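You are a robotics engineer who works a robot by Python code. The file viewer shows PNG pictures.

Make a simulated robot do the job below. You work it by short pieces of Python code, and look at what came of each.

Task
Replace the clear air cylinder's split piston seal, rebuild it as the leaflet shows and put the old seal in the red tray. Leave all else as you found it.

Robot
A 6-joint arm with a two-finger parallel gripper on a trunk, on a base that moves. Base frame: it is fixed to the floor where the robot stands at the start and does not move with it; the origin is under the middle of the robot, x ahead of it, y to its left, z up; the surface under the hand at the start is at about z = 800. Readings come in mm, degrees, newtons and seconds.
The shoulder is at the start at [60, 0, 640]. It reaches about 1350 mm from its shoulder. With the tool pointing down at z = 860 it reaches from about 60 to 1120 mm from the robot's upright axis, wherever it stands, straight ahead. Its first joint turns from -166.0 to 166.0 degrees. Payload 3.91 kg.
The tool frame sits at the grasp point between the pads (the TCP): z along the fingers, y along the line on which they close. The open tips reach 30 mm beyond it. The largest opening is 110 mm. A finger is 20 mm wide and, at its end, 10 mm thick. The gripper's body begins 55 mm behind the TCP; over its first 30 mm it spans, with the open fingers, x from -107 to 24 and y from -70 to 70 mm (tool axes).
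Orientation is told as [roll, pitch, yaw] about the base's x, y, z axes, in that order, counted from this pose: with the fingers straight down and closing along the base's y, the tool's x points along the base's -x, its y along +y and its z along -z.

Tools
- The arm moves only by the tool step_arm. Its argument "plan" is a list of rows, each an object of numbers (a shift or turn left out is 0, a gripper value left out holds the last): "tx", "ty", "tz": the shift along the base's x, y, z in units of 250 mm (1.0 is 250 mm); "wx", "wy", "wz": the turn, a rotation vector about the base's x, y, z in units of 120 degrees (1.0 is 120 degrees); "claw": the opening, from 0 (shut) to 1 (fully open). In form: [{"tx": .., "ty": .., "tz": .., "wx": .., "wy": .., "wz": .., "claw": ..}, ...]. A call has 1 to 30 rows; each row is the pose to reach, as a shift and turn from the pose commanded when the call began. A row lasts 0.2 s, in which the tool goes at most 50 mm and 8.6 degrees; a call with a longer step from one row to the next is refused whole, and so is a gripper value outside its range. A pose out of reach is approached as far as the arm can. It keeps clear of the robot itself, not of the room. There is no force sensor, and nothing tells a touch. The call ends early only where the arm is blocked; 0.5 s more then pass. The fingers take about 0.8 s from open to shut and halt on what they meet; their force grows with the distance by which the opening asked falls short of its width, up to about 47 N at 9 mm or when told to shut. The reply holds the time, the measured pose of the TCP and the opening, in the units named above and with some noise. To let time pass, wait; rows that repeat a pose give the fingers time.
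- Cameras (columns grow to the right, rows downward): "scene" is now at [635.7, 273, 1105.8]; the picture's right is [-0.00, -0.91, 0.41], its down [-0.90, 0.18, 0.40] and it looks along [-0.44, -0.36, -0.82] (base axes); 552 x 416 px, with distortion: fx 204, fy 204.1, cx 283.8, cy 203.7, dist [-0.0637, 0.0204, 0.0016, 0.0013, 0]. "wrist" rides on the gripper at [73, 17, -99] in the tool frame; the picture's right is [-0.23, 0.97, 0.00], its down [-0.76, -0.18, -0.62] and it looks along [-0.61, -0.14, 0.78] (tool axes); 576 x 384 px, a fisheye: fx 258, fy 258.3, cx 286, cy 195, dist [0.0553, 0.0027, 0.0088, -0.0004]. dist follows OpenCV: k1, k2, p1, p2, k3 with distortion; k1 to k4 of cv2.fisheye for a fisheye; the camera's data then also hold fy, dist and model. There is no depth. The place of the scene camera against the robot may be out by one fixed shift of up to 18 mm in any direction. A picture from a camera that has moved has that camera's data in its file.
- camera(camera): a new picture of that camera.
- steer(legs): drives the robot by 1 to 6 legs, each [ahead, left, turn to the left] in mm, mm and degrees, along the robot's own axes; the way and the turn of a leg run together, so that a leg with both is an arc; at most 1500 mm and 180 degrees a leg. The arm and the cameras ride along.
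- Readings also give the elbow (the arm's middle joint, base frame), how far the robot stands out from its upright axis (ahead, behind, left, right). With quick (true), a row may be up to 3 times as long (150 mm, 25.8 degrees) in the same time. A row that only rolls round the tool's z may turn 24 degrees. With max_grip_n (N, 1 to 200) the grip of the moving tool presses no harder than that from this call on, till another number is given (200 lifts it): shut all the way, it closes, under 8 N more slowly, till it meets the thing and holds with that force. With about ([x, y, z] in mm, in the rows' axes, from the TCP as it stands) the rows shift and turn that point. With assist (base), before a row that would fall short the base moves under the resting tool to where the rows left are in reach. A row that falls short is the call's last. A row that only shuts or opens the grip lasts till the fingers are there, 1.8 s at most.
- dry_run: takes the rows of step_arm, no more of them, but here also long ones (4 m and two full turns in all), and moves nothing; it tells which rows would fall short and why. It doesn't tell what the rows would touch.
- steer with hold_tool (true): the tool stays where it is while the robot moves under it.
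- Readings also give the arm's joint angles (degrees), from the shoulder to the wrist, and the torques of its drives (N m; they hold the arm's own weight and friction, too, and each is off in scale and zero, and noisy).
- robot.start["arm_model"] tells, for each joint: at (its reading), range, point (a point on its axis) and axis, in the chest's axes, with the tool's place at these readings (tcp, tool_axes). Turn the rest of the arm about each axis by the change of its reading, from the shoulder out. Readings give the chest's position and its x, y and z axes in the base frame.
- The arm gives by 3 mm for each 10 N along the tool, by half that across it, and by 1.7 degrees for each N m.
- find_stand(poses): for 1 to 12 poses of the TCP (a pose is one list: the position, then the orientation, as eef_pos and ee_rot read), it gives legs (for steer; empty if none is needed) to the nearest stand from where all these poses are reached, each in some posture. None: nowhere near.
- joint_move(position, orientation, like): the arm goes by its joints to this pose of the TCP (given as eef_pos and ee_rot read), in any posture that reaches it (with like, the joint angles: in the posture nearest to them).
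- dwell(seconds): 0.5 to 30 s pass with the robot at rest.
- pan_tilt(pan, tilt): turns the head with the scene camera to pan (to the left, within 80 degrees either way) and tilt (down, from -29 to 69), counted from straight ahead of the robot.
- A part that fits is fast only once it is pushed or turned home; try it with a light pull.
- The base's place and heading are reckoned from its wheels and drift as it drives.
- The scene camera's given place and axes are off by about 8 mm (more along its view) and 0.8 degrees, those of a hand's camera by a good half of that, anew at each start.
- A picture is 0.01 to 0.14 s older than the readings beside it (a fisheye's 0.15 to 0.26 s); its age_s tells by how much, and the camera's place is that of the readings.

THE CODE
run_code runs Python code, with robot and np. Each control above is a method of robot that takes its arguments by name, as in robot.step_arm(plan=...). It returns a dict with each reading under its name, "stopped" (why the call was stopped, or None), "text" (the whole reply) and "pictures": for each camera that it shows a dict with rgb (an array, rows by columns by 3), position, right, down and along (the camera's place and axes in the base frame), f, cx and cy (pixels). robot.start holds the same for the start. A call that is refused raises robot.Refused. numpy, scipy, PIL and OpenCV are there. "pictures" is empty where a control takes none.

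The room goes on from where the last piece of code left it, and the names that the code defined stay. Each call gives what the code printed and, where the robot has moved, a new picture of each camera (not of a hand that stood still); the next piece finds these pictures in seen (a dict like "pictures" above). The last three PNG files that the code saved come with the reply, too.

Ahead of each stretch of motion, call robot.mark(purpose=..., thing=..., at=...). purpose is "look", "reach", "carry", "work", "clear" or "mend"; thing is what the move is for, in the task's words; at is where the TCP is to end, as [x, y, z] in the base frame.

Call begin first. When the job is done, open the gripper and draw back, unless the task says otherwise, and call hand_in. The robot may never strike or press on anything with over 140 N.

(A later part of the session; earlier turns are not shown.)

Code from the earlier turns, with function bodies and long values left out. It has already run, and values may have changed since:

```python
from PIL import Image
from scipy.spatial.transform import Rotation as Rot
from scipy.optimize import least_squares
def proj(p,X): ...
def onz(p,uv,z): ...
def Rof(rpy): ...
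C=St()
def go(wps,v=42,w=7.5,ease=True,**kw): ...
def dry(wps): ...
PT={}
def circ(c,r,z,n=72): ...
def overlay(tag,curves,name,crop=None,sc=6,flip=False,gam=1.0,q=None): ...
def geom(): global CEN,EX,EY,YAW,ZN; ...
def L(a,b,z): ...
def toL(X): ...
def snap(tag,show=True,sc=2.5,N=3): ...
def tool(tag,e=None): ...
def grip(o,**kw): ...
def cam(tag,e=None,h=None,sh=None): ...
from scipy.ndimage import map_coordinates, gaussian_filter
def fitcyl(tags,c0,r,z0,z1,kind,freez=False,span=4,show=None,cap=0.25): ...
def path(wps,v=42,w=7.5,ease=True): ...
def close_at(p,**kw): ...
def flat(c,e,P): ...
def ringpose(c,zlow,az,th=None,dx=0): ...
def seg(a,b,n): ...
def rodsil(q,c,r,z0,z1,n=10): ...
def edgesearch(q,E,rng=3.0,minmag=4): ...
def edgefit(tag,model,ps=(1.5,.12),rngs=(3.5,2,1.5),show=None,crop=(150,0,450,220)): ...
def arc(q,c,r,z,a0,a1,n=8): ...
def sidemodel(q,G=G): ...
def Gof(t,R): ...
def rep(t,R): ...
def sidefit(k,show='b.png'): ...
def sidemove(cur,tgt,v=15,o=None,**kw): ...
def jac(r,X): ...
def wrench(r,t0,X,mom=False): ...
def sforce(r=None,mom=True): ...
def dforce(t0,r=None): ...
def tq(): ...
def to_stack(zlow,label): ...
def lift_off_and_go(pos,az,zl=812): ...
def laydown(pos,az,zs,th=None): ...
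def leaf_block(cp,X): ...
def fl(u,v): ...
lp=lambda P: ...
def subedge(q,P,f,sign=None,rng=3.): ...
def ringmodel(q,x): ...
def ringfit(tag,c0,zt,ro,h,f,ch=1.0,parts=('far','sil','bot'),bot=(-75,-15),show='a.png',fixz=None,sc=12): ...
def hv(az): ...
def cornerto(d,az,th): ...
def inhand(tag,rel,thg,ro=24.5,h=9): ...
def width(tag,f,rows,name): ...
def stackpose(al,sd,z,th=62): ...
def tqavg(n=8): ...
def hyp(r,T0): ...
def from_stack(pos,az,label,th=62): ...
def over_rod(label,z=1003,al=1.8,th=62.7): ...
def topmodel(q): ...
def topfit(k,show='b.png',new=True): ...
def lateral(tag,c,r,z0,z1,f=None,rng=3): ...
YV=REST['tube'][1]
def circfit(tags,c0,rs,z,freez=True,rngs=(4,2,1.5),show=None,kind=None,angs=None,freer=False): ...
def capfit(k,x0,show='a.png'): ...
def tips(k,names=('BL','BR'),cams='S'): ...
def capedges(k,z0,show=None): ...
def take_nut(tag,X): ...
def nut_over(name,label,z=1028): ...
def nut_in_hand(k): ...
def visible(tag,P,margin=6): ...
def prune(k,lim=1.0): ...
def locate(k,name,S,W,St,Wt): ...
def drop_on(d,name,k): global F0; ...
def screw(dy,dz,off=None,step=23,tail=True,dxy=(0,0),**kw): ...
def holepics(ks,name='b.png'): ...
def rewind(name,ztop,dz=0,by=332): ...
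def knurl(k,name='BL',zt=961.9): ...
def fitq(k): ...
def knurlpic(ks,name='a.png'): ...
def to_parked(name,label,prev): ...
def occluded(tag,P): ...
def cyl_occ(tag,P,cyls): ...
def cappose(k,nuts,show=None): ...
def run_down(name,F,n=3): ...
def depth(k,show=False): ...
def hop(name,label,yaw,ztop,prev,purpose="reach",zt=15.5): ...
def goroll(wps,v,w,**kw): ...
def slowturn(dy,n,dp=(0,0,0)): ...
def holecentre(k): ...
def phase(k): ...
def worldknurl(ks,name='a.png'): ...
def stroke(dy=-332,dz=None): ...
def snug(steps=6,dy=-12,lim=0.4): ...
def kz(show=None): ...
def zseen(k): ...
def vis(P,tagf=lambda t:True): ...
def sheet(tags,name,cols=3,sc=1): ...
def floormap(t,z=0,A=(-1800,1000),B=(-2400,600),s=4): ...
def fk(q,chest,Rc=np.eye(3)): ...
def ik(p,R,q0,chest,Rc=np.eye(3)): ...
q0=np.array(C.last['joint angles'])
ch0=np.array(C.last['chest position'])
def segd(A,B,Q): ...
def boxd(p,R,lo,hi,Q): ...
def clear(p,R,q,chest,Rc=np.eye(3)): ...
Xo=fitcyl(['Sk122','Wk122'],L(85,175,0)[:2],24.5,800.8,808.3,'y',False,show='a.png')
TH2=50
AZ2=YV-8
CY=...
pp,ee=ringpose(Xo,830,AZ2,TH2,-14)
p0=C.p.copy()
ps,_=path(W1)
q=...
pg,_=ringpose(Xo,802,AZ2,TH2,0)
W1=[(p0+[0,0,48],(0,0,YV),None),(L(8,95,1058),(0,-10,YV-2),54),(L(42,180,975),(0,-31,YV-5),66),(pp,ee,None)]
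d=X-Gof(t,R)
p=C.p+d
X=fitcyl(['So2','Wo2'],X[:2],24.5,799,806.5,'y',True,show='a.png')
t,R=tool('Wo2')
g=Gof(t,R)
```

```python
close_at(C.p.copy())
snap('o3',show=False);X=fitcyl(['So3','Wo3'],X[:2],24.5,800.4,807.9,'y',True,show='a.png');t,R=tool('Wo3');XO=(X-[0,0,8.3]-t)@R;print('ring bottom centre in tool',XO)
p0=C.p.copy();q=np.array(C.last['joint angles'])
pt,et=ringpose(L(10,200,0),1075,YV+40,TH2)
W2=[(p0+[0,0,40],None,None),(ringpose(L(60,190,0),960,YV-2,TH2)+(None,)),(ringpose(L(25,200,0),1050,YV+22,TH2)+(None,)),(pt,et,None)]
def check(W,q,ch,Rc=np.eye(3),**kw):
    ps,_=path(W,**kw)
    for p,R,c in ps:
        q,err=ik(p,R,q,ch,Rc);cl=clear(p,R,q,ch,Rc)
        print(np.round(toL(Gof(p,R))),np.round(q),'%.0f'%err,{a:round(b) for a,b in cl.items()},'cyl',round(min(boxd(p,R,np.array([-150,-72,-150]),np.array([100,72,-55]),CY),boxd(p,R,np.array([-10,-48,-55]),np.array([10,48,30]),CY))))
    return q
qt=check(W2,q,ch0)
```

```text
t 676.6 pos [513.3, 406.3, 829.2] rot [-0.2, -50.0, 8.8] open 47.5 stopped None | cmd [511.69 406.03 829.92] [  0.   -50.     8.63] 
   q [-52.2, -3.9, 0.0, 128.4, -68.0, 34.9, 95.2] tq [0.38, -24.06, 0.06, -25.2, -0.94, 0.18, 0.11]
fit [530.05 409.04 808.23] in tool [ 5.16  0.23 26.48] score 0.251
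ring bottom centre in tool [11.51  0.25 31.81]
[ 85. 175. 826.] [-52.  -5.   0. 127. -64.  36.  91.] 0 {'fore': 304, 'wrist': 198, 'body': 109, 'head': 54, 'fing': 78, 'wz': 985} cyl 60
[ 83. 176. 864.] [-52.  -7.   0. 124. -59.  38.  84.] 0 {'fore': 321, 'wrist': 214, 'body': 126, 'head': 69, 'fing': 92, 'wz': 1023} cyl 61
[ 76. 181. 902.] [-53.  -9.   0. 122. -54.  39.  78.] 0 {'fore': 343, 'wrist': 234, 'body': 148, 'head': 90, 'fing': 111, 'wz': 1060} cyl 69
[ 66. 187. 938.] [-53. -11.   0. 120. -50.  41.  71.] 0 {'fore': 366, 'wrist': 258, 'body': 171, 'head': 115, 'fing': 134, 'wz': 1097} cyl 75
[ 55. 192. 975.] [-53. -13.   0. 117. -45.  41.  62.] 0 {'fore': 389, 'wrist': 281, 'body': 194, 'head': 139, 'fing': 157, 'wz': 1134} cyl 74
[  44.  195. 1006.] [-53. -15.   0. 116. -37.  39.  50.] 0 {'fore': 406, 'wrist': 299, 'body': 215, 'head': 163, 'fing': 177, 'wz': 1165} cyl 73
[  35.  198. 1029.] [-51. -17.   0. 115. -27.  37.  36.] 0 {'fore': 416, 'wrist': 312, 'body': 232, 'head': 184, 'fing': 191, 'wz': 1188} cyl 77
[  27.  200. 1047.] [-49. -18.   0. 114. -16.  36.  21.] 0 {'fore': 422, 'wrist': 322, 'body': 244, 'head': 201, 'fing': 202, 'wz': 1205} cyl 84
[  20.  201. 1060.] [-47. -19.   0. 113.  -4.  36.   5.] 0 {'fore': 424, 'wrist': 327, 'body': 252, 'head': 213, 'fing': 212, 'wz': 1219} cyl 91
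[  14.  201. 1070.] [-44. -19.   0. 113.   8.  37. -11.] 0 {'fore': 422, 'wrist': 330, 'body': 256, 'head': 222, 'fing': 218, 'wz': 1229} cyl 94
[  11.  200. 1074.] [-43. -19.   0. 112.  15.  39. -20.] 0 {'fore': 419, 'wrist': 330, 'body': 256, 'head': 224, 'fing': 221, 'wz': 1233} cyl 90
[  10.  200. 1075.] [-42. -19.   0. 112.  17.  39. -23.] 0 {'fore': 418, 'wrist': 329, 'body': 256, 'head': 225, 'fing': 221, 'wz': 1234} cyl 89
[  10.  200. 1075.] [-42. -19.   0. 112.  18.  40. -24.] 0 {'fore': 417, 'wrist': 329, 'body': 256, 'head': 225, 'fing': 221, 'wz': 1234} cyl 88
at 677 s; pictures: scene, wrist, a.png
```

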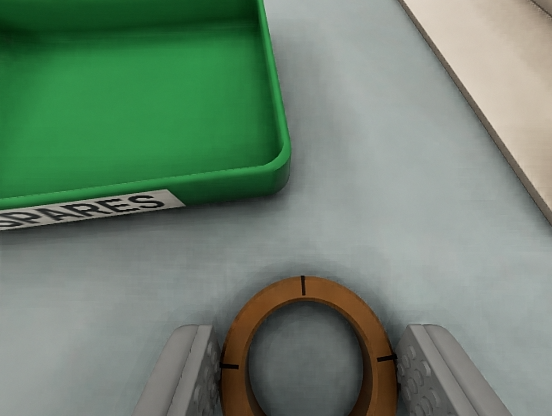

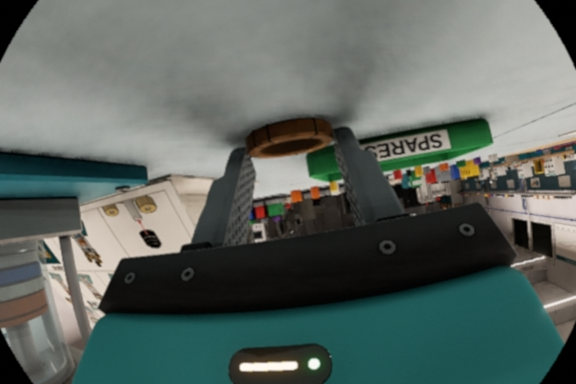

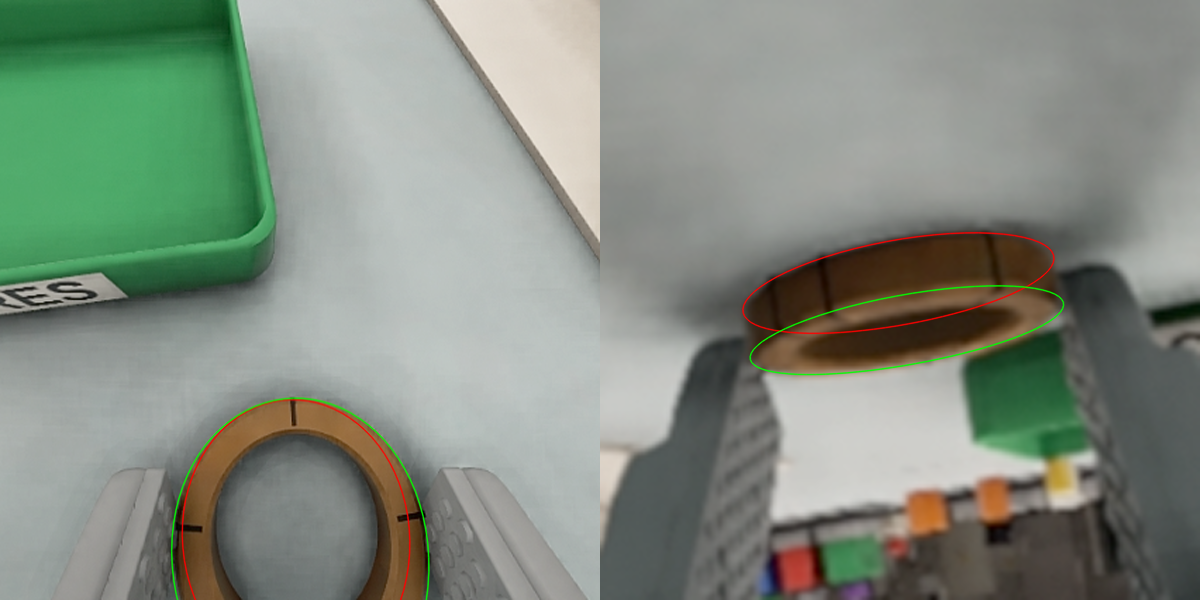

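```python
pend,eend=ringpose(L(384,-222,0),806,YV+105,TH2)
robot.mark(purpose="carry",thing="old seal",at=[*map(float,pend)])
go(W2,w=8)
snap('o4',show=False)
for s in np.linspace(0,1,9):
    dl=np.r_[55*EX-880*EY,0]*s;p=C.p+dl
    print(round(s,2),{a:round(b) for a,b in clear(p,C.R,qt,ch0+dl).items()},round(min(boxd(p,C.R,np.array([-150,-72,-150]),np.array([100,72,-55]),CY),boxd(p,C.R,np.array([-10,-48,-55]),np.array([10,48,30]),CY))))
print(C.last['robot x, y, heading'],C.last['stands out'],55*EX-880*EY)
```

```text
t 679.5 pos [440.1, 397.1, 1100.4] rot [-0.1, -50.3, 56.7] open 47.5 stopped None | cmd [ 440.23  397.01 1101.94] [ -0.   -50.    56.63] 
   q [-42.1, -19.6, 0.0, 112.5, 17.7, 38.9, -23.4] tq [-1.24, -6.91, 0.83, -28.3, 0.36, -1.74, 0.0]
0.0 {'fore': 417, 'wrist': 329, 'body': 256, 'head': 225, 'fing': 221, 'wz': 1234} 88
0.12 {'fore': 411, 'wrist': 314, 'body': 242, 'head': 194, 'fing': 192, 'wz': 1234} 73
0.25 {'fore': 405, 'wrist': 307, 'body': 236, 'head': 188, 'fing': 185, 'wz': 1234} 74
0.38 {'fore': 398, 'wrist': 301, 'body': 230, 'head': 182, 'fing': 179, 'wz': 1234} 109
0.5 {'fore': 392, 'wrist': 295, 'body': 224, 'head': 176, 'fing': 173, 'wz': 1234} 193
0.62 {'fore': 400, 'wrist': 293, 'body': 226, 'head': 171, 'fing': 168, 'wz': 1234} 289
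0.75 {'fore': 437, 'wrist': 323, 'body': 265, 'head': 200, 'fing': 208, 'wz': 1234} 390
0.88 {'fore': 496, 'wrist': 384, 'body': 316, 'head': 251, 'fing': 269, 'wz': 1234} 495
1.0 {'fore': 570, 'wrist': 463, 'body': 374, 'head': 313, 'fing': 345, 'wz': 1234} 602
[-0.5, -3.1, -0.3] [485.0, 305.0, 439.0, 305.0] [ 305.02 -827.28]
at 680 s; pictures: scene, wrist
```

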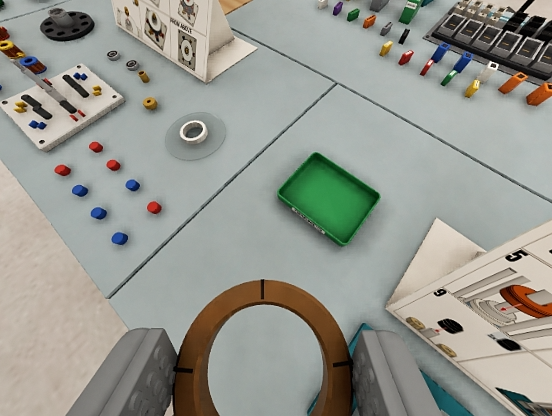

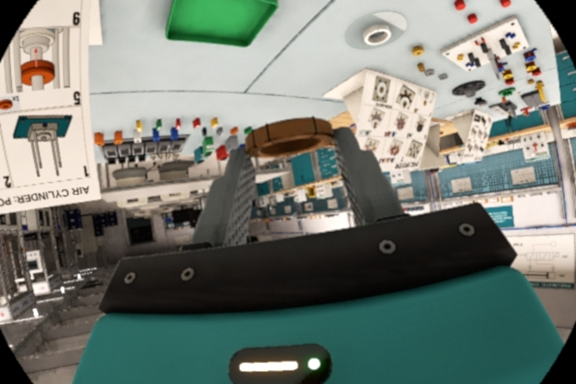

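```python
dl=42*EX-880*EY;before=dict(C.last);cmd_off=C.p-np.array(before['eef_pos'])
r=robot.steer(legs=[[float(dl[0]),float(dl[1]),0.]]);C.last=r;print(r['text'])
```

```text
clock: 684.2
eef_pos: [744.2, -405.1, 1101.0]
ee_rot: [-0.2, -50.3, 57.7]
opening: 47.5
joint angles: [-42.2, -19.6, 0.0, 112.5, 17.6, 38.9, -23.2]
joint torques: [-0.17, -7.39, 0.65, -29.53, 0.41, -1.49, -0.06]
elbow: [260.6, -917.1, 1214.2]
robot x, y, heading: [311.4, -810.3, 0.9]
stands out: [485.0, 305.0, 439.0, 305.0]
chest position: [373.4, -808.8, 639.4]
chest axes: [[0.9998, 0.0196, -0.0013], [-0.0196, 0.9998, -0.0005], [0.0013, 0.0005, 1.0]]
head pan, tilt: [0.1, 28.0]
at 684 s; pictures: scene, wrist
```

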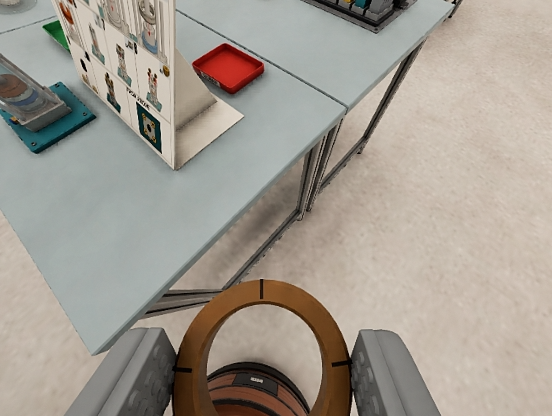

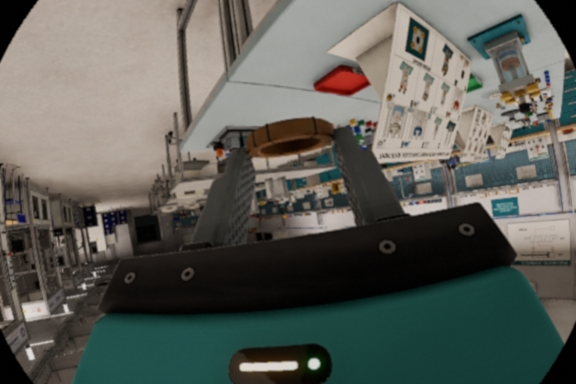

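```python
ch1=np.array(r['chest position']);Rc1=np.array(r['chest axes']).T;Rc0=np.array(before['chest axes']).T;dh=np.degrees(np.arctan2(Rc1[1,0],Rc1[0,0])-np.arctan2(Rc0[1,0],Rc0[0,0]));print(dh)
Rz=Rot.from_euler('z',dh,degrees=True).as_matrix()
C.p=np.array(r['eef_pos'])+Rz@cmd_off;C.R=Rz@C.R;C.yaw+=dh
snap('r1',show=False)
def rect(a0,a1,b0,b1,z): 
    c=[L(a0,b0,z),L(a1,b0,z),L(a1,b1,z),L(a0,b1,z),L(a0,b0,z)];return np.concatenate([np.linspace(c[i],c[i+1],12) for i in range(4)])
def line(A,B): return np.linspace(A,B,20)
E=[rect(320,437,-270,-128,823),rect(128,300,-354,68,801),line(L(128,-354,801),L(257,-354,1062)),line(L(257,68,1062),L(257,-354,1062)),rect(-166,460,-495,400,800),np.array([PT[n] for n in('sBL','sBR','sFR','sFL','sBL')])]
a=overlay('Sr1',E,'a.png',(0,0,460,380),3)
b=overlay('Wr1',E,'b.png',(270,0,576,200),4.5)
```

```text
1.1230780661497024
at 684 s; pictures: a.png, b.png
```

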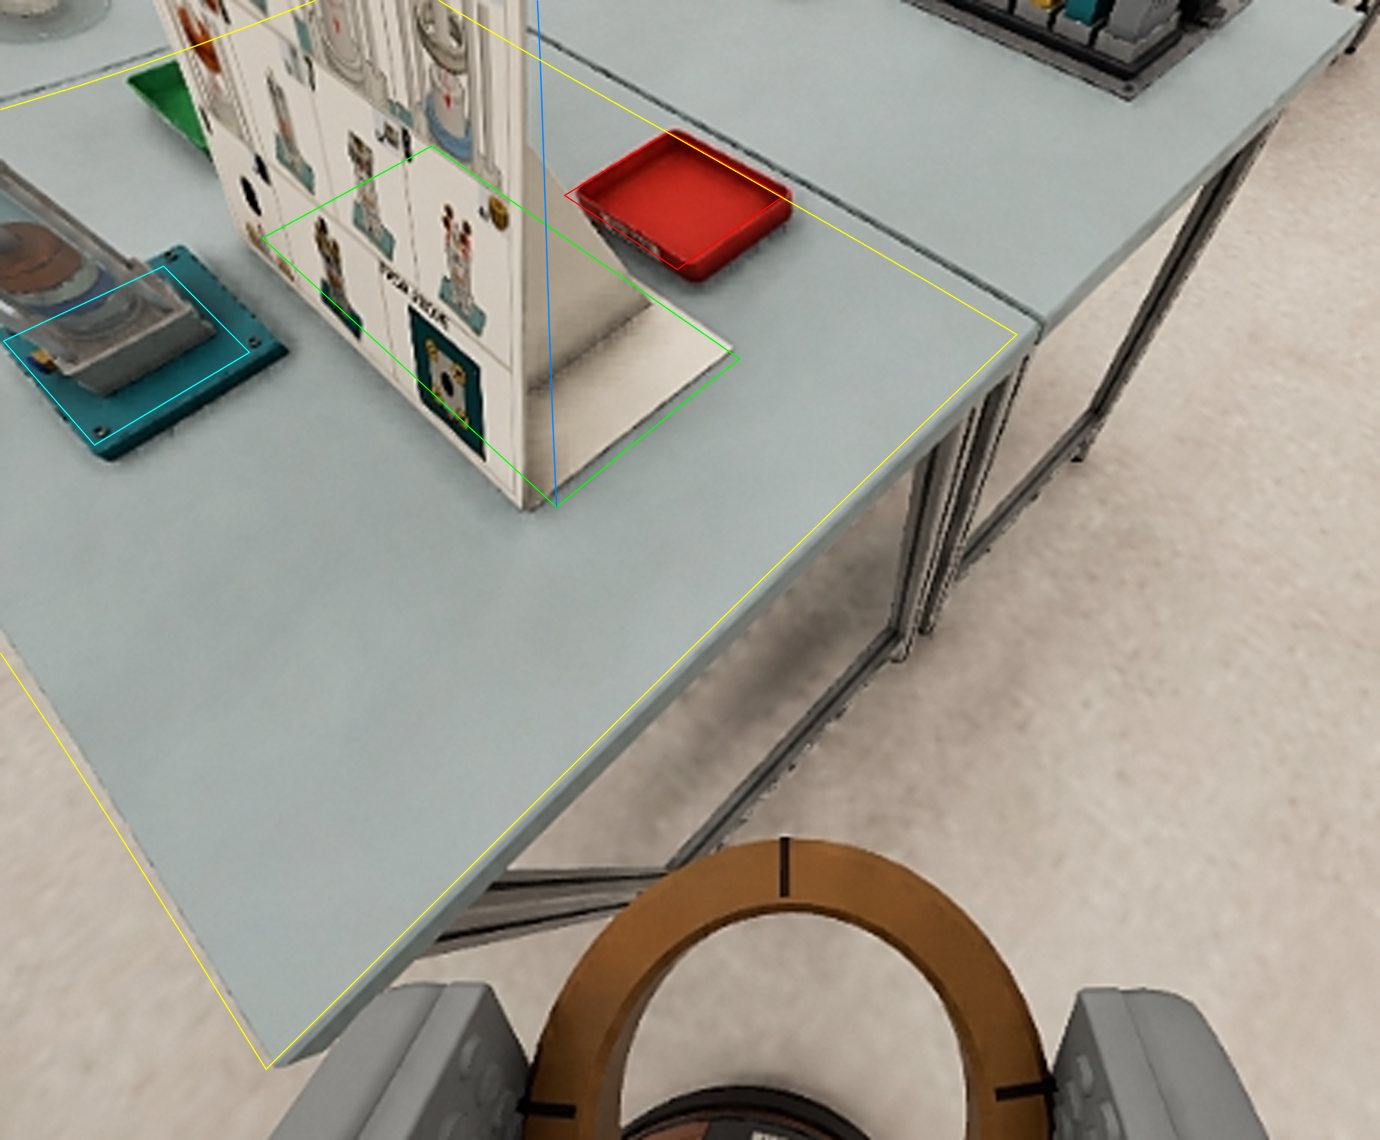

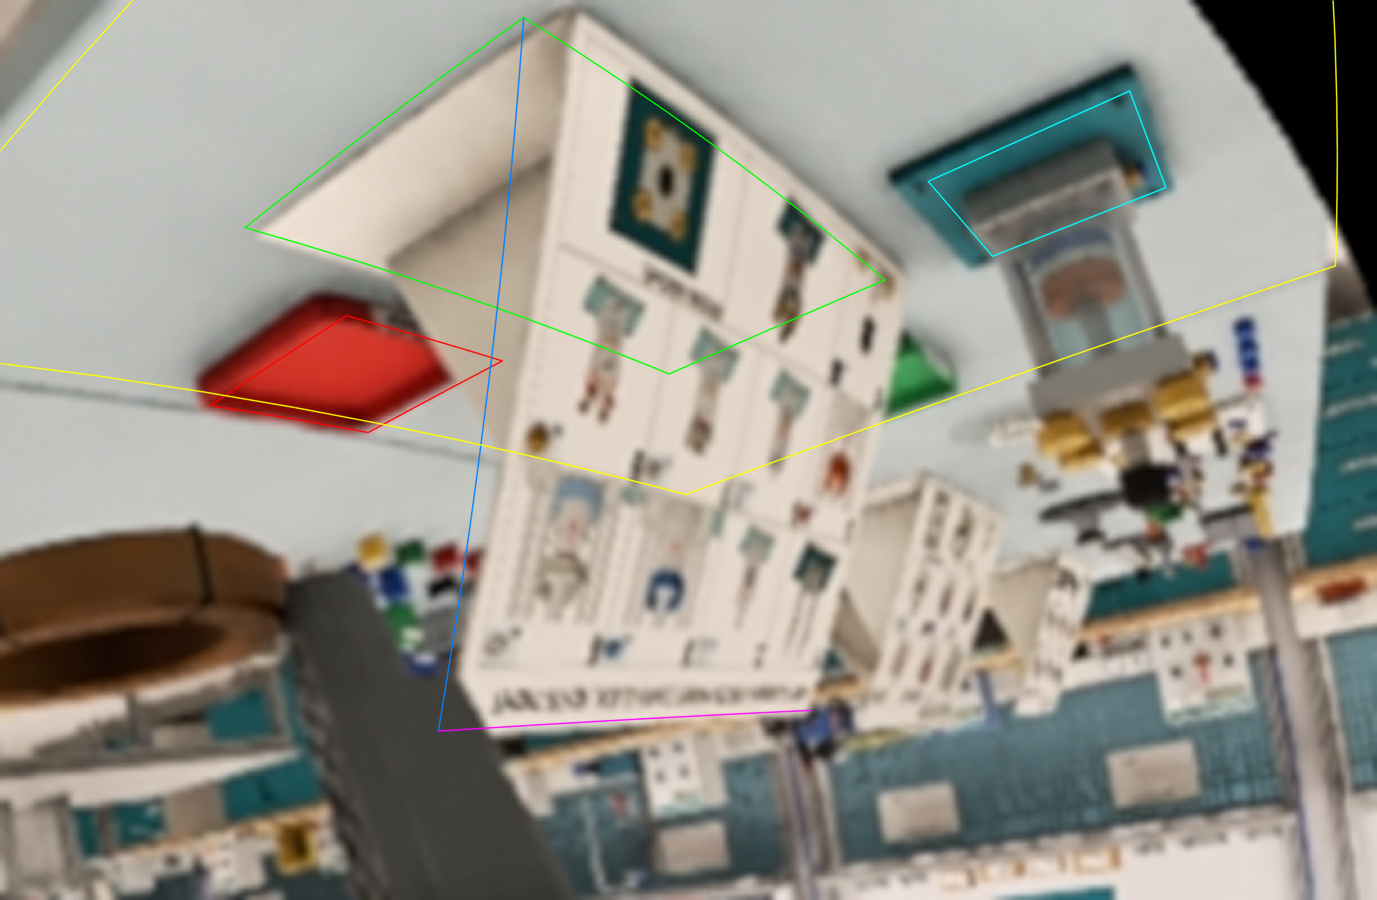

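```python
q=cam('Sr1');TC=np.array([toL(onz(q,np.array(u)/3,823)) for u in[(574,195),(675,126),(796,198),(695,268)]]);print(TC,TC.mean(0))
for nm,u,z in[('leaf front R',(525,508),801),('leaf rear R',(733,349),801),('gusset rear',(652,305),803),('sBR',(254,343),812.7),('sFR',(101,431),812.7),('sBL',(171,257),812.7)]: print(nm,toL(onz(q,np.array(u)/3,z)))
print([toL(PT[n]) for n in('sBR','sFR','sBL')])
LF=np.array([L(a0+(255-a0)*s,b,800+262*s) for a0,bs in[(112,np.linspace(-352,75,22)),(305,np.linspace(-275,0,14))] for s in np.linspace(0,1,14) for b in bs])
Tc=L(*TC.mean(0));AZ3=YV+104
W3=[ringpose(L(250,-620,0),1010,YV+72,TH2)+(None,),ringpose(L(405,-440,0),925,YV+98,TH2)+(None,),ringpose(L(402,-300,0),880,AZ3,TH2)+(None,),ringpose(L(TC.mean(0)[0]+3,TC.mean(0)[1]-22,0),852,AZ3,TH2)+(None,)]
qe=check(W3,np.array(C.last['joint angles']),ch1,Rc1,w=8)
dry(W3)
```

```text
[[ 325.01 -136.24  823.  ]
 [ 446.04 -127.48  823.  ]
 [ 441.94 -281.68  823.  ]
 [ 329.53 -281.28  823.  ]] [ 385.63 -206.67  823.  ]
leaf front R [ 113.41 -339.69  801.  ]
leaf rear R [ 303.36 -345.    801.  ]
gusset rear [ 293.26 -264.29  803.  ]
sBR [ 63.99 -67.16 812.7 ]
sFR [-48.34 -64.85 812.7 ]
sBL [ 65.86  75.48 812.7 ]
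[array([ 57.  , -71.64, 812.86]), array([-56.74, -71.67, 812.5 ]), array([ 56.93,  72.04, 812.49])]
[  94. -656. 1068.] [-39. -17.   0. 111.  26.  41. -34.] 0 {'fore': 538, 'wrist': 431, 'body': 345, 'head': 283, 'fing': 313, 'wz': 1227} cyl 579
[ 133. -654. 1056.] [-35. -12.   0. 109.  36.  44. -49.] 0 {'fore': 518, 'wrist': 411, 'body': 324, 'head': 261, 'fing': 296, 'wz': 1214} cyl 580
[ 171. -648. 1043.] [-33.  -7.   0. 106.  42.  48. -60.] 0 {'fore': 497, 'wrist': 392, 'body': 303, 'head': 240, 'fing': 279, 'wz': 1201} cyl 580
[ 208. -638. 1029.] [-31.  -2.   0. 102.  46.  53. -69.] 0 {'fore': 476, 'wrist': 373, 'body': 281, 'head': 218, 'fing': 263, 'wz': 1187} cyl 578
[ 243. -624. 1014.] [-30.   3.   0.  98.  49.  57. -75.] 0 {'fore': 455, 'wrist': 353, 'body': 258, 'head': 195, 'fing': 246, 'wz': 1172} cyl 574
[ 275. -604.  998.] [-31.   8.   0.  94.  50.  61. -80.] 0 {'fore': 432, 'wrist': 332, 'body': 232, 'head': 170, 'fing': 228, 'wz': 1157} cyl 566
[ 305. -580.  984.] [-31.  13.   0.  89.  51.  64. -83.] 0 {'fore': 409, 'wrist': 311, 'body': 206, 'head': 145, 'fing': 211, 'wz': 1143} cyl 557
[ 333. -553.  971.] [-32.  18.   0.  84.  51.  67. -85.] 0 {'fore': 386, 'wrist': 292, 'body': 181, 'head': 121, 'fing': 196, 'wz': 1130} cyl 545
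[ 359. -524.  958.] [-33.  22.   0.  79.  51.  69. -87.] 0 {'fore': 365, 'wrist': 275, 'body': 156, 'head': 100, 'fing': 184, 'wz': 1117} cyl 530
[ 381. -492.  945.] [-35.  27.   0.  73.  51.  72. -87.] 0 {'fore': 344, 'wrist': 260, 'body': 133, 'head': 85, 'fing': 175, 'wz': 1104} cyl 513
[ 399. -457.  932.] [-36.  31.   0.  68.  51.  74. -87.] 0 {'fore': 320, 'wrist': 246, 'body': 112, 'head': 79, 'fing': 170, 'wz': 1090} cyl 493
[ 409. -420.  918.] [-38.  35.   0.  63.  51.  75. -87.] 0 {'fore': 292, 'wrist': 232, 'body': 94, 'head': 82, 'fing': 160, 'wz': 1076} cyl 468
[ 410. -380.  905.] [-40.  38.   0.  59.  50.  76. -87.] 0 {'fore': 259, 'wrist': 216, 'body': 80, 'head': 80, 'fing': 128, 'wz': 1064} cyl 438
[ 406. -340.  893.] [-43.  40.   0.  56.  50.  76. -86.] 0 {'fore': 227, 'wrist': 203, 'body': 74, 'head': 66, 'fing': 95, 'wz': 1052} cyl 406
[ 402. -300.  880.] [-45.  42.   0.  53.  50.  75. -85.] 0 {'fore': 194, 'wrist': 179, 'body': 66, 'head': 58, 'fing': 69, 'wz': 1039} cyl 374
[ 396. -262.  865.] [-47.  44.   0.  51.  50.  73. -83.] 0 {'fore': 164, 'wrist': 152, 'body': 58, 'head': 50, 'fing': 56, 'wz': 1024} cyl 343
[ 391. -239.  856.] [-48.  46.   0.  50.  50.  72. -82.] 0 {'fore': 147, 'wrist': 137, 'body': 51, 'head': 43, 'fing': 50, 'wz': 1015} cyl 324
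[ 389. -230.  853.] [-48.  46.   0.  50.  50.  72. -82.] 0 {'fore': 140, 'wrist': 132, 'body': 48, 'head': 40, 'fing': 47, 'wz': 1011} cyl 317
[ 389. -229.  852.] [-49.  46.   0.  50.  50.  72. -82.] 0 {'fore': 139, 'wrist': 131, 'body': 48, 'head': 40, 'fing': 46, 'wz': 1011} cyl 316
every row is in reach
at 684 s; pictures: scene, wrist
```

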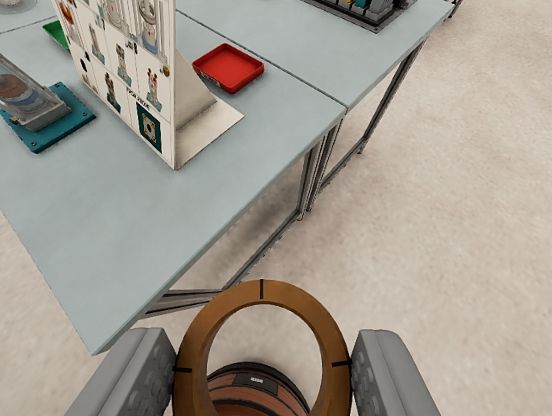

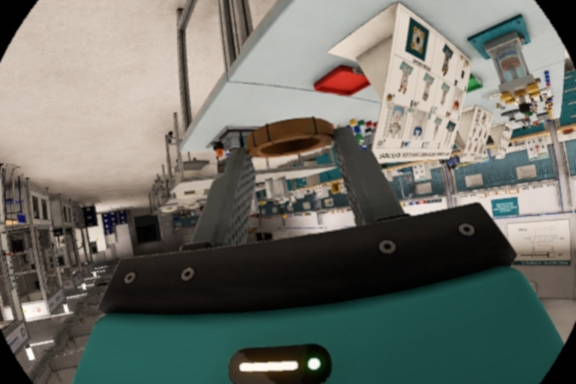

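```python
go(W3,w=8)
snap('r2',show=False);t,R=tool('Wr2');print(toL(Gof(t,R)),toL(t+R@XO))
a0,b0=TC.min(0)[:2];a1,b1=TC.max(0)[:2]
E=[rect(327,444,-281,-132,823),rect(331,440,-277,-136,803),circ((t+R@XO)[:2],24.5,803)]
a=overlay('Sr2',E,'a.png',(0,0,552,416),2.5)
b=overlay('Wr2',E,'b.png',(100,0,500,220),3.4)
```

```text
t 689.0 pos [942.7, 94.7, 877.6] rot [-0.1, -50.3, 120.6] open 47.5 stopped None | cmd [943.41  94.49 878.94] [  0.   -50.   120.63] 
   q [-48.6, 44.8, 0.0, 51.4, 50.1, 70.9, -82.6] tq [0.03, -82.8, 0.2, -28.31, 1.48, 0.03, 0.14]
[ 388.03 -228.11  850.74] [ 387.69 -227.76  848.42]
at 689 s; pictures: scene, wrist, a.png, b.png
```

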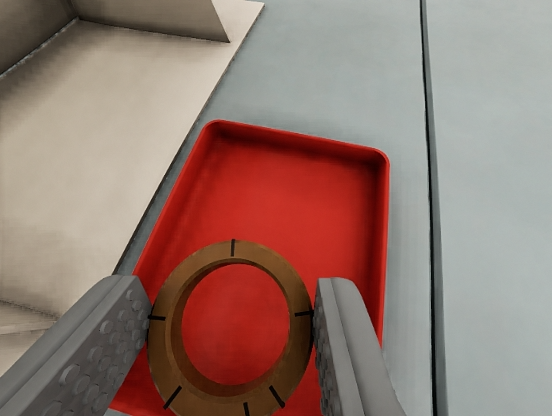

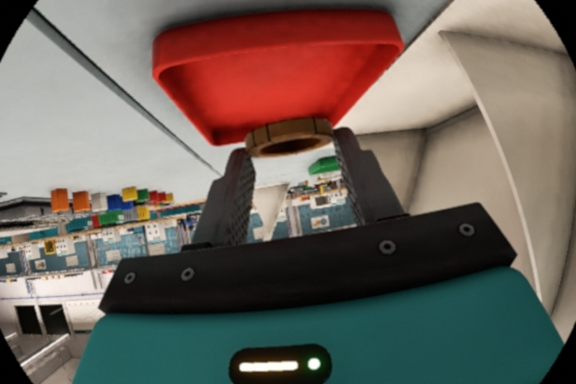

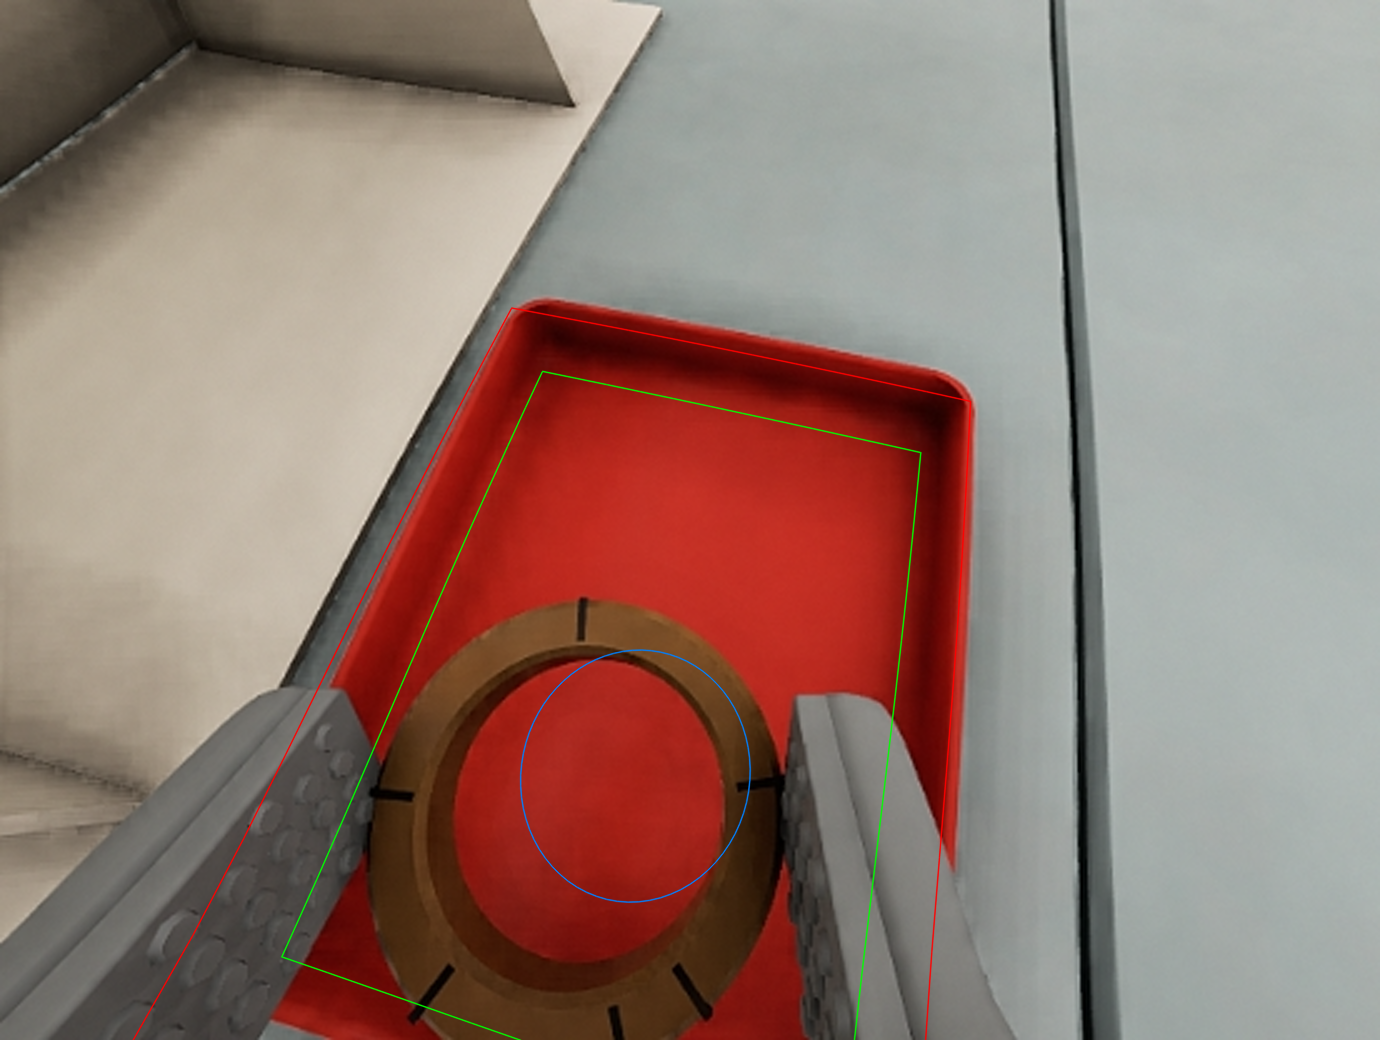

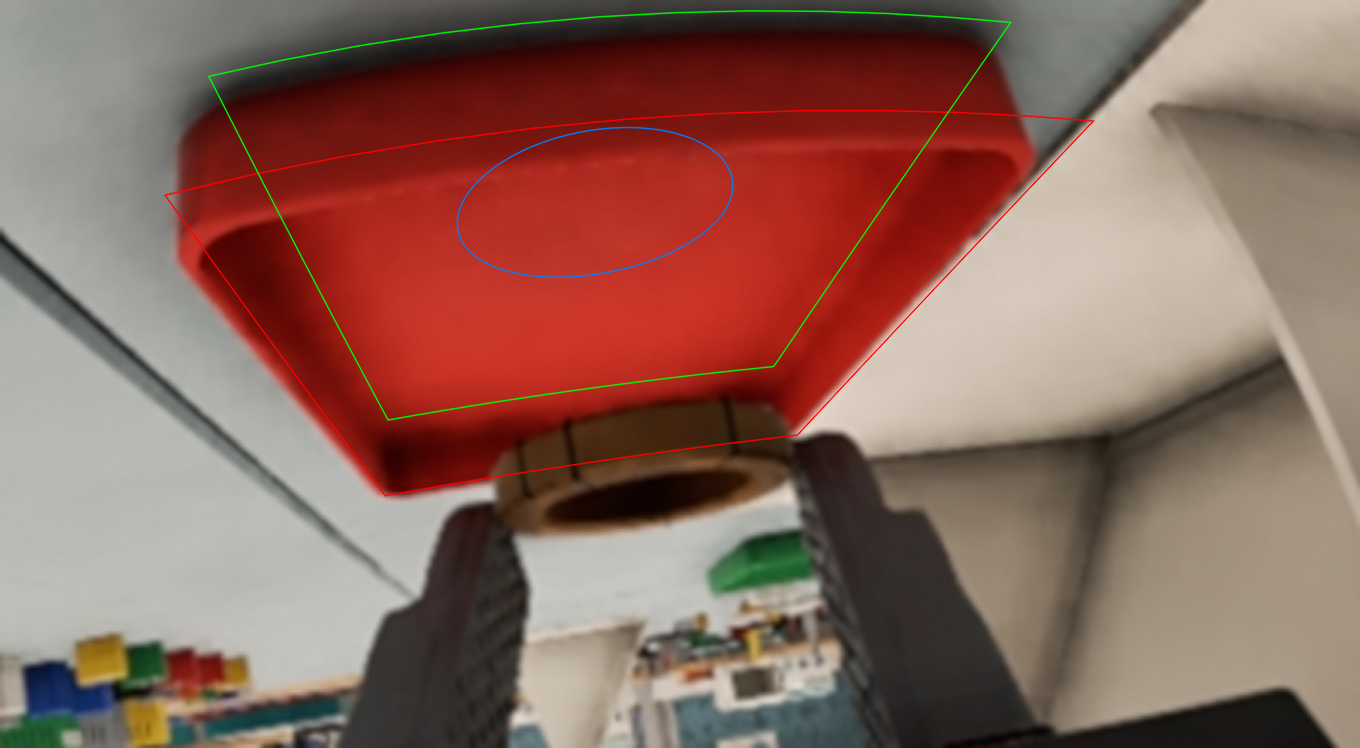

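```python
def rrect(a0,a1,b0,b1,z,r=8,rot=0,n=14):
    c=np.array([(a0+a1)/2,(b0+b1)/2]);Rr=np.array([[np.cos(rot),-np.sin(rot)],[np.sin(rot),np.cos(rot)]])
    f=lambda P:np.array([L(*(c+Rr@(p-c)),z) for p in P])
    return dict(near=f(np.linspace([a0+r+4,b0],[a1-r-4,b0],n)),far=f(np.linspace([a0+r+4,b1],[a1-r-4,b1],n)),left=f(np.linspace([a0,b0+r],[a0,b1-r],n)),right=f(np.linspace([a1,b0+r],[a1,b1-r],n)))
Qs,Qw=cam('Sr2'),cam('Wr2');red=lambda q:gaussian_filter((q['rgb'][...,0].astype(float)-q['rgb'][...,1])/(q['rgb'].astype(float).sum(2)+30),.5)
def model(x):
    T=rrect(*x[:4],x[4]-1,rot=x[5]);B=rrect(x[0]+1,x[1]-1,x[2]+1,x[3]-1,x[4]-x[6]+1,rot=x[5])
    return [(Qs,T['far']),(Qs,T['left'][6:]),(Qs,T['right'][6:]),(Qw,T['right'][1:]),(Qw,T['left'][1:10]),(Qw,T['far'][10:]),(Qw,B['near'])]
a=overlay('Sr2',[],'a.png',(20,280,100,360),8,gam=.8);b=overlay('Wr2',[],'b.png',(410,0,490,80),8,gam=.8)
Image.fromarray(np.hstack([a,b])).save('b.png')
print(toL(Qs['position']),toL(Qw['position']))
```

```text
[ 400.26 -214.71  922.95] [ 409.65 -366.75  886.95]
at 689 s; pictures: a.png, b.png
```

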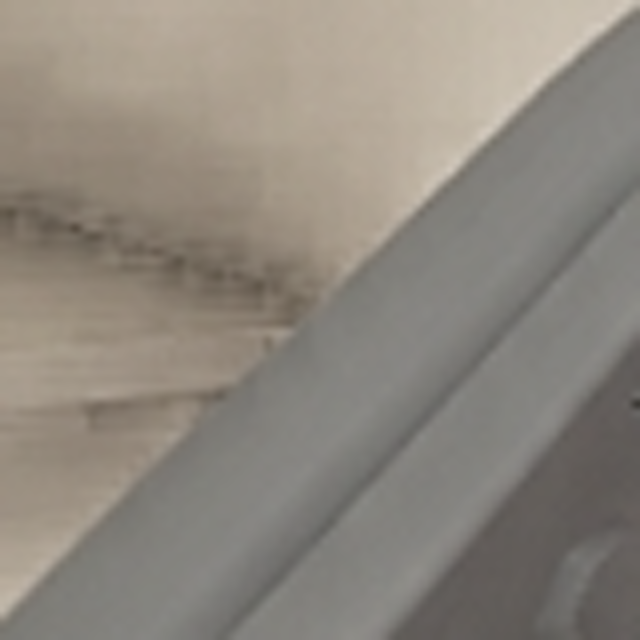

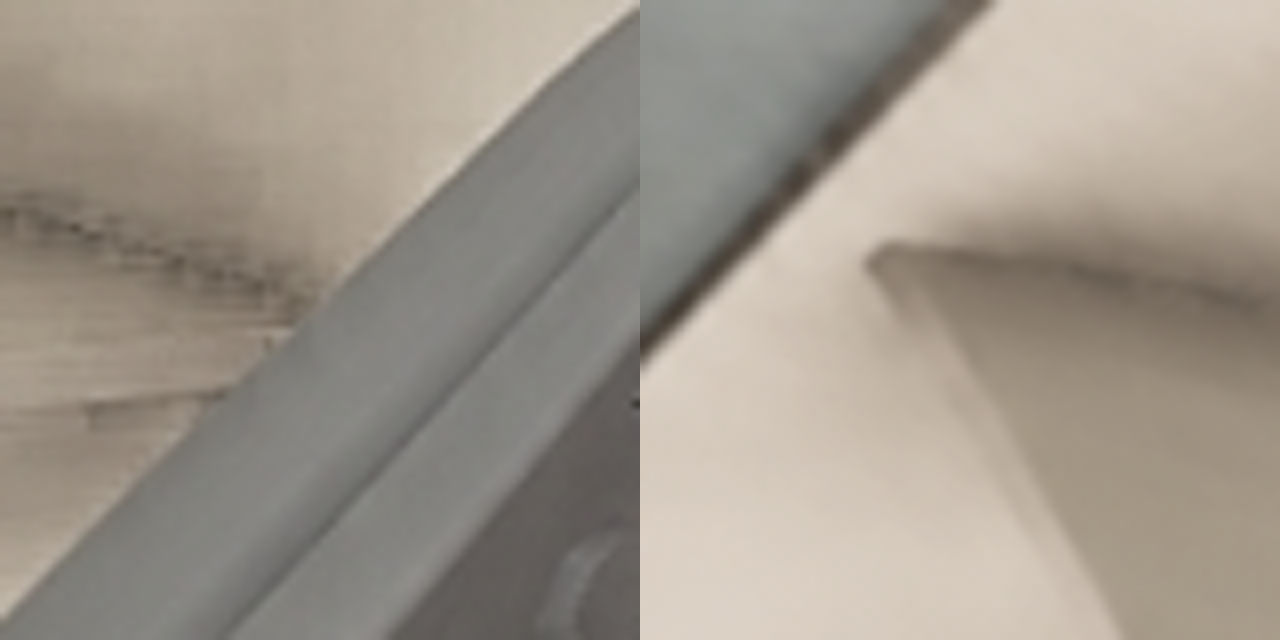

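```python
FS={id(Qs):red(Qs),id(Qw):red(Qw)}
x=np.array([330,443,-273,-128,823,0,23.]);x0=x.copy()
for rng in(7,4,2):
    M=[subedge(q_,e,FS[id(q_)],rng=rng) for q_,e in model(x)]
    def res(x):
        r_=[]
        for (q_,e),m in zip(model(x),M):
            uv=proj(q_,e);r_+=[(uv[i]-u)@n/.4 for i,u,n,g in m]
        return np.r_[r_,(x-x0)/[10,10,10,10,10,.05,1]]
    x=least_squares(res,x,loss='soft_l1').x
print(x,np.sqrt(np.mean(res(x)[:-7]**2))*.4)
a=overlay('Sr2',[e for q_,e in model(x) if q_ is Qs],'a.png',(100,100,420,416),2.5)
b=overlay('Wr2',[e for q_,e in model(x) if q_ is Qw],'b.png',(130,0,430,170),4)
```

```text
[ 327.42  446.86 -270.76 -124.83  822.42    0.02   22.96] 0.3628133340774258
at 689 s; pictures: a.png, b.png
```

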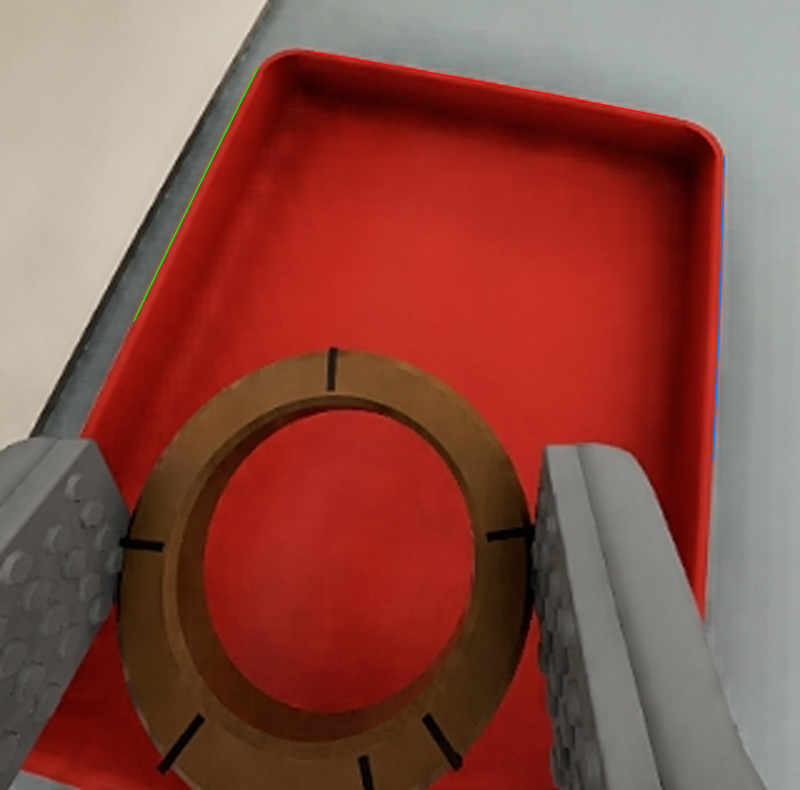

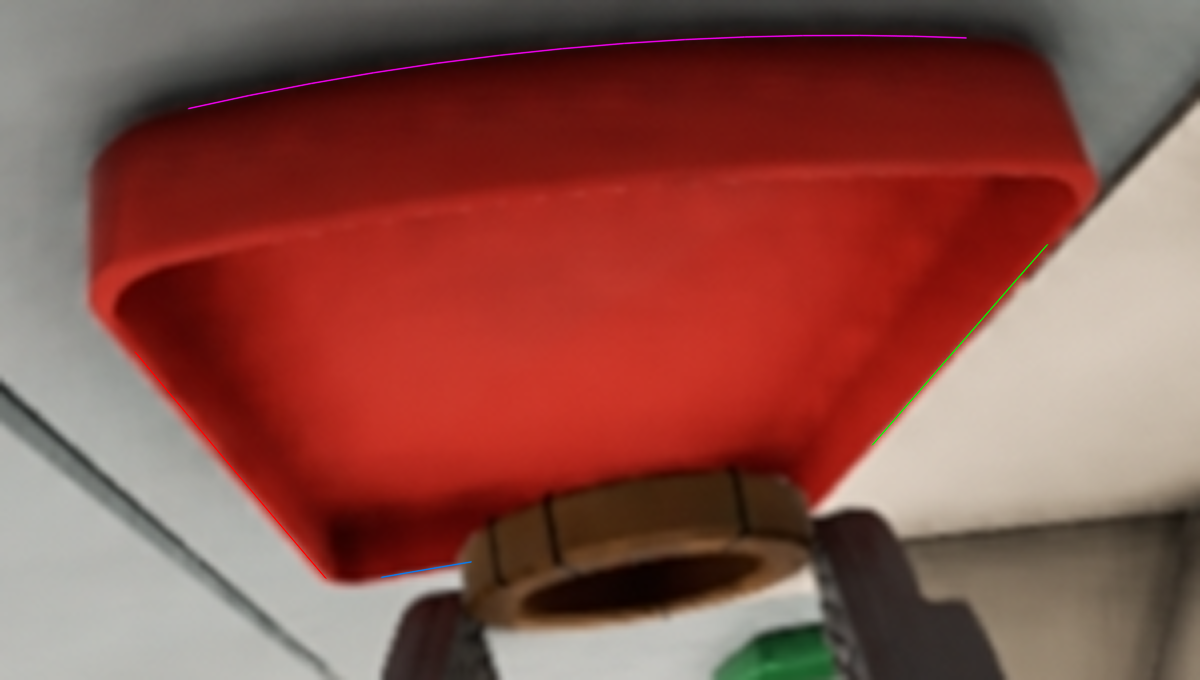

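```python
d=L(388,-213,804.0)-(t+R@XO);p=C.p+d
go([(p+[0,0,22]-0.15*np.r_[d[:2],0],None,None),(p+[0,0,7],None,None),(p,None,None)],v=11)
snap('r3',show=False);t,R=tool('Wr3');print(toL(t+R@XO))
X=fitcyl(['Sr3','Wr3'],(t+R@XO)[:2],24.5,(t+R@XO)[2]+.8,(t+R@XO)[2]+8.3,'y',True,span=2)
```

```text
t 690.5 pos [938.8, 107.1, 832.0] rot [-0.1, -50.3, 120.7] open 47.5 stopped None | cmd [939.48 108.72 834.53] [  0.   -50.   120.63] 
   q [-49.3, 46.2, 0.0, 53.4, 51.1, 68.2, -85.1] tq [0.21, -82.49, 0.81, -27.61, 1.0, -0.14, 0.16]
[ 387.48 -214.77  802.82]
fit [924.65 130.48 818.47] in tool [-7.04  0.28 29.66] score 0.108
at 690 s; pictures: scene, wrist
```

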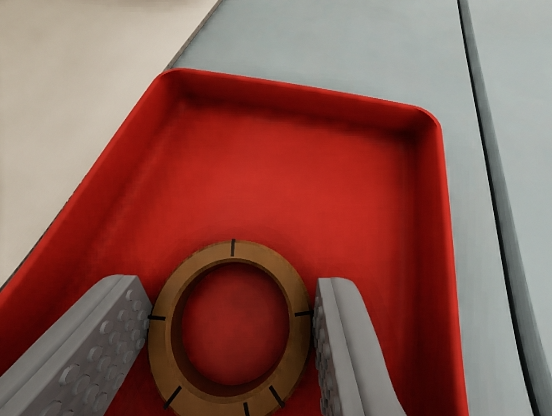

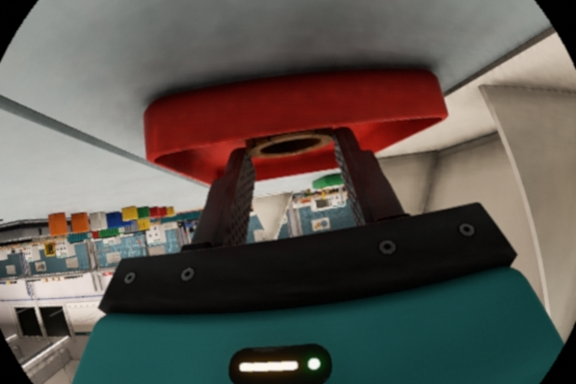

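```python
Qs,Qw=cam('Sr3'),cam('Wr3');FS={id(Qs):red(Qs),id(Qw):red(Qw)}
def model(x):
    T=rrect(*x[:4],x[4]-1,rot=x[5]);B=rrect(x[0]+1,x[1]-1,x[2]+1,x[3]-1,x[4]-x[6]+1,rot=x[5])
    return [(Qs,T['far']),(Qs,T['left'][7:]),(Qs,T['right'][5:]),(Qw,B['near'])]
x0=x.copy()
for rng in(6,3,2):
    M=[subedge(q_,e,FS[id(q_)],rng=rng) for q_,e in model(x)]
    def res(y):
        r_=[];xx=x0+[y[0],y[0],y[1],y[1],y[2],y[3],0]
        for (q_,e),m in zip(model(xx),M):
            uv=proj(q_,e);r_+=[(uv[i]-u)@n/.4 for i,u,n,g in m]
        return np.r_[r_,y/[5,5,5,.02]]
    y=least_squares(res,np.zeros(4),loss='soft_l1').x;x=x0+[y[0],y[0],y[1],y[1],y[2],y[3],0]
print(x,'ring bottom above bench',(t+R@XO)[2]-(x[4]-23))
print(cam('Sns1')['position'][2],PT['seal'])
W4=[(C.p+[0,0,30]-6*hv(AZ3)[0],None,None),ringpose(L(402,-275,0),895,AZ3,TH2)+(None,),ringpose(L(420,-400,0),965,AZ3-4,TH2)+(None,)]
check(W4,np.array(C.last['joint angles']),ch1,Rc1)
```

```text
[ 328.31  447.74 -272.65 -126.71  821.91    0.01   22.96] ring bottom above bench 3.911946060898458
981.2616679528636 [617.75 508.65 809.5 ]
[ 390. -218.  831.] [-49.  47.   0.  50.  50.  71. -83.] 0 {'fore': 137, 'wrist': 126, 'body': 45, 'head': 37, 'fing': 44, 'wz': 990} cyl 308
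[ 395. -238.  864.] [-48.  46.   0.  48.  49.  73. -81.] 0 {'fore': 146, 'wrist': 141, 'body': 56, 'head': 48, 'fing': 55, 'wz': 1023} cyl 329
[ 401. -268.  890.] [-46.  45.   0.  48.  49.  75. -81.] 0 {'fore': 169, 'wrist': 162, 'body': 67, 'head': 59, 'fing': 65, 'wz': 1048} cyl 357
[ 406. -300.  913.] [-45.  43.   0.  49.  49.  77. -81.] 0 {'fore': 196, 'wrist': 185, 'body': 76, 'head': 69, 'fing': 79, 'wz': 1072} cyl 386
[ 411. -333.  934.] [-43.  41.   0.  50.  49.  78. -81.] 0 {'fore': 225, 'wrist': 190, 'body': 86, 'head': 78, 'fing': 101, 'wz': 1093} cyl 417
[ 416. -368.  952.] [-41.  39.   0.  52.  49.  79. -82.] 0 {'fore': 257, 'wrist': 204, 'body': 97, 'head': 88, 'fing': 129, 'wz': 1111} cyl 449
[ 419. -390.  961.] [-40.  38.   0.  53.  49.  79. -82.] 0 {'fore': 277, 'wrist': 215, 'body': 109, 'head': 93, 'fing': 145, 'wz': 1120} cyl 468
[ 420. -399.  964.] [-39.  37.   0.  54.  49.  79. -82.] 0 {'fore': 284, 'wrist': 220, 'body': 114, 'head': 95, 'fing': 147, 'wz': 1123} cyl 475
[ 420. -400.  965.] [-39.  37.   0.  54.  49.  79. -82.] 0 {'fore': 286, 'wrist': 221, 'body': 115, 'head': 96, 'fing': 147, 'wz': 1124} cyl 476
at 690 s; pictures: none, as the robot has not moved
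```

```python
robot.mark(purpose="clear",thing="old seal",at=[*map(float,W4[-1][0])])
grip(58,quiet=True)
go([W4[0],(W4[1][0],W4[1][1],64),(W4[2][0],W4[2][1],90)],v=36)
snap('r4',show=False)
ims=[overlay('Wr1',[],'a.png',(440,0,576,130),6)]
overlay('Wo1',[],'b.png',(0,130,130,370),4,flip=True)
```

```text
t 693.9 pos [1022.8, -61.2, 989.0] rot [0.0, -50.5, 116.5] open 89.6 stopped None | cmd [1021.58  -61.2   991.94] [  0.   -50.   116.63] 
   q [-39.0, 36.2, 0.0, 54.9, 49.9, 78.5, -82.4] tq [0.26, -76.08, 1.13, -27.09, 1.66, -0.39, 0.0]
at 694 s; pictures: scene, wrist, a.png, b.png
```

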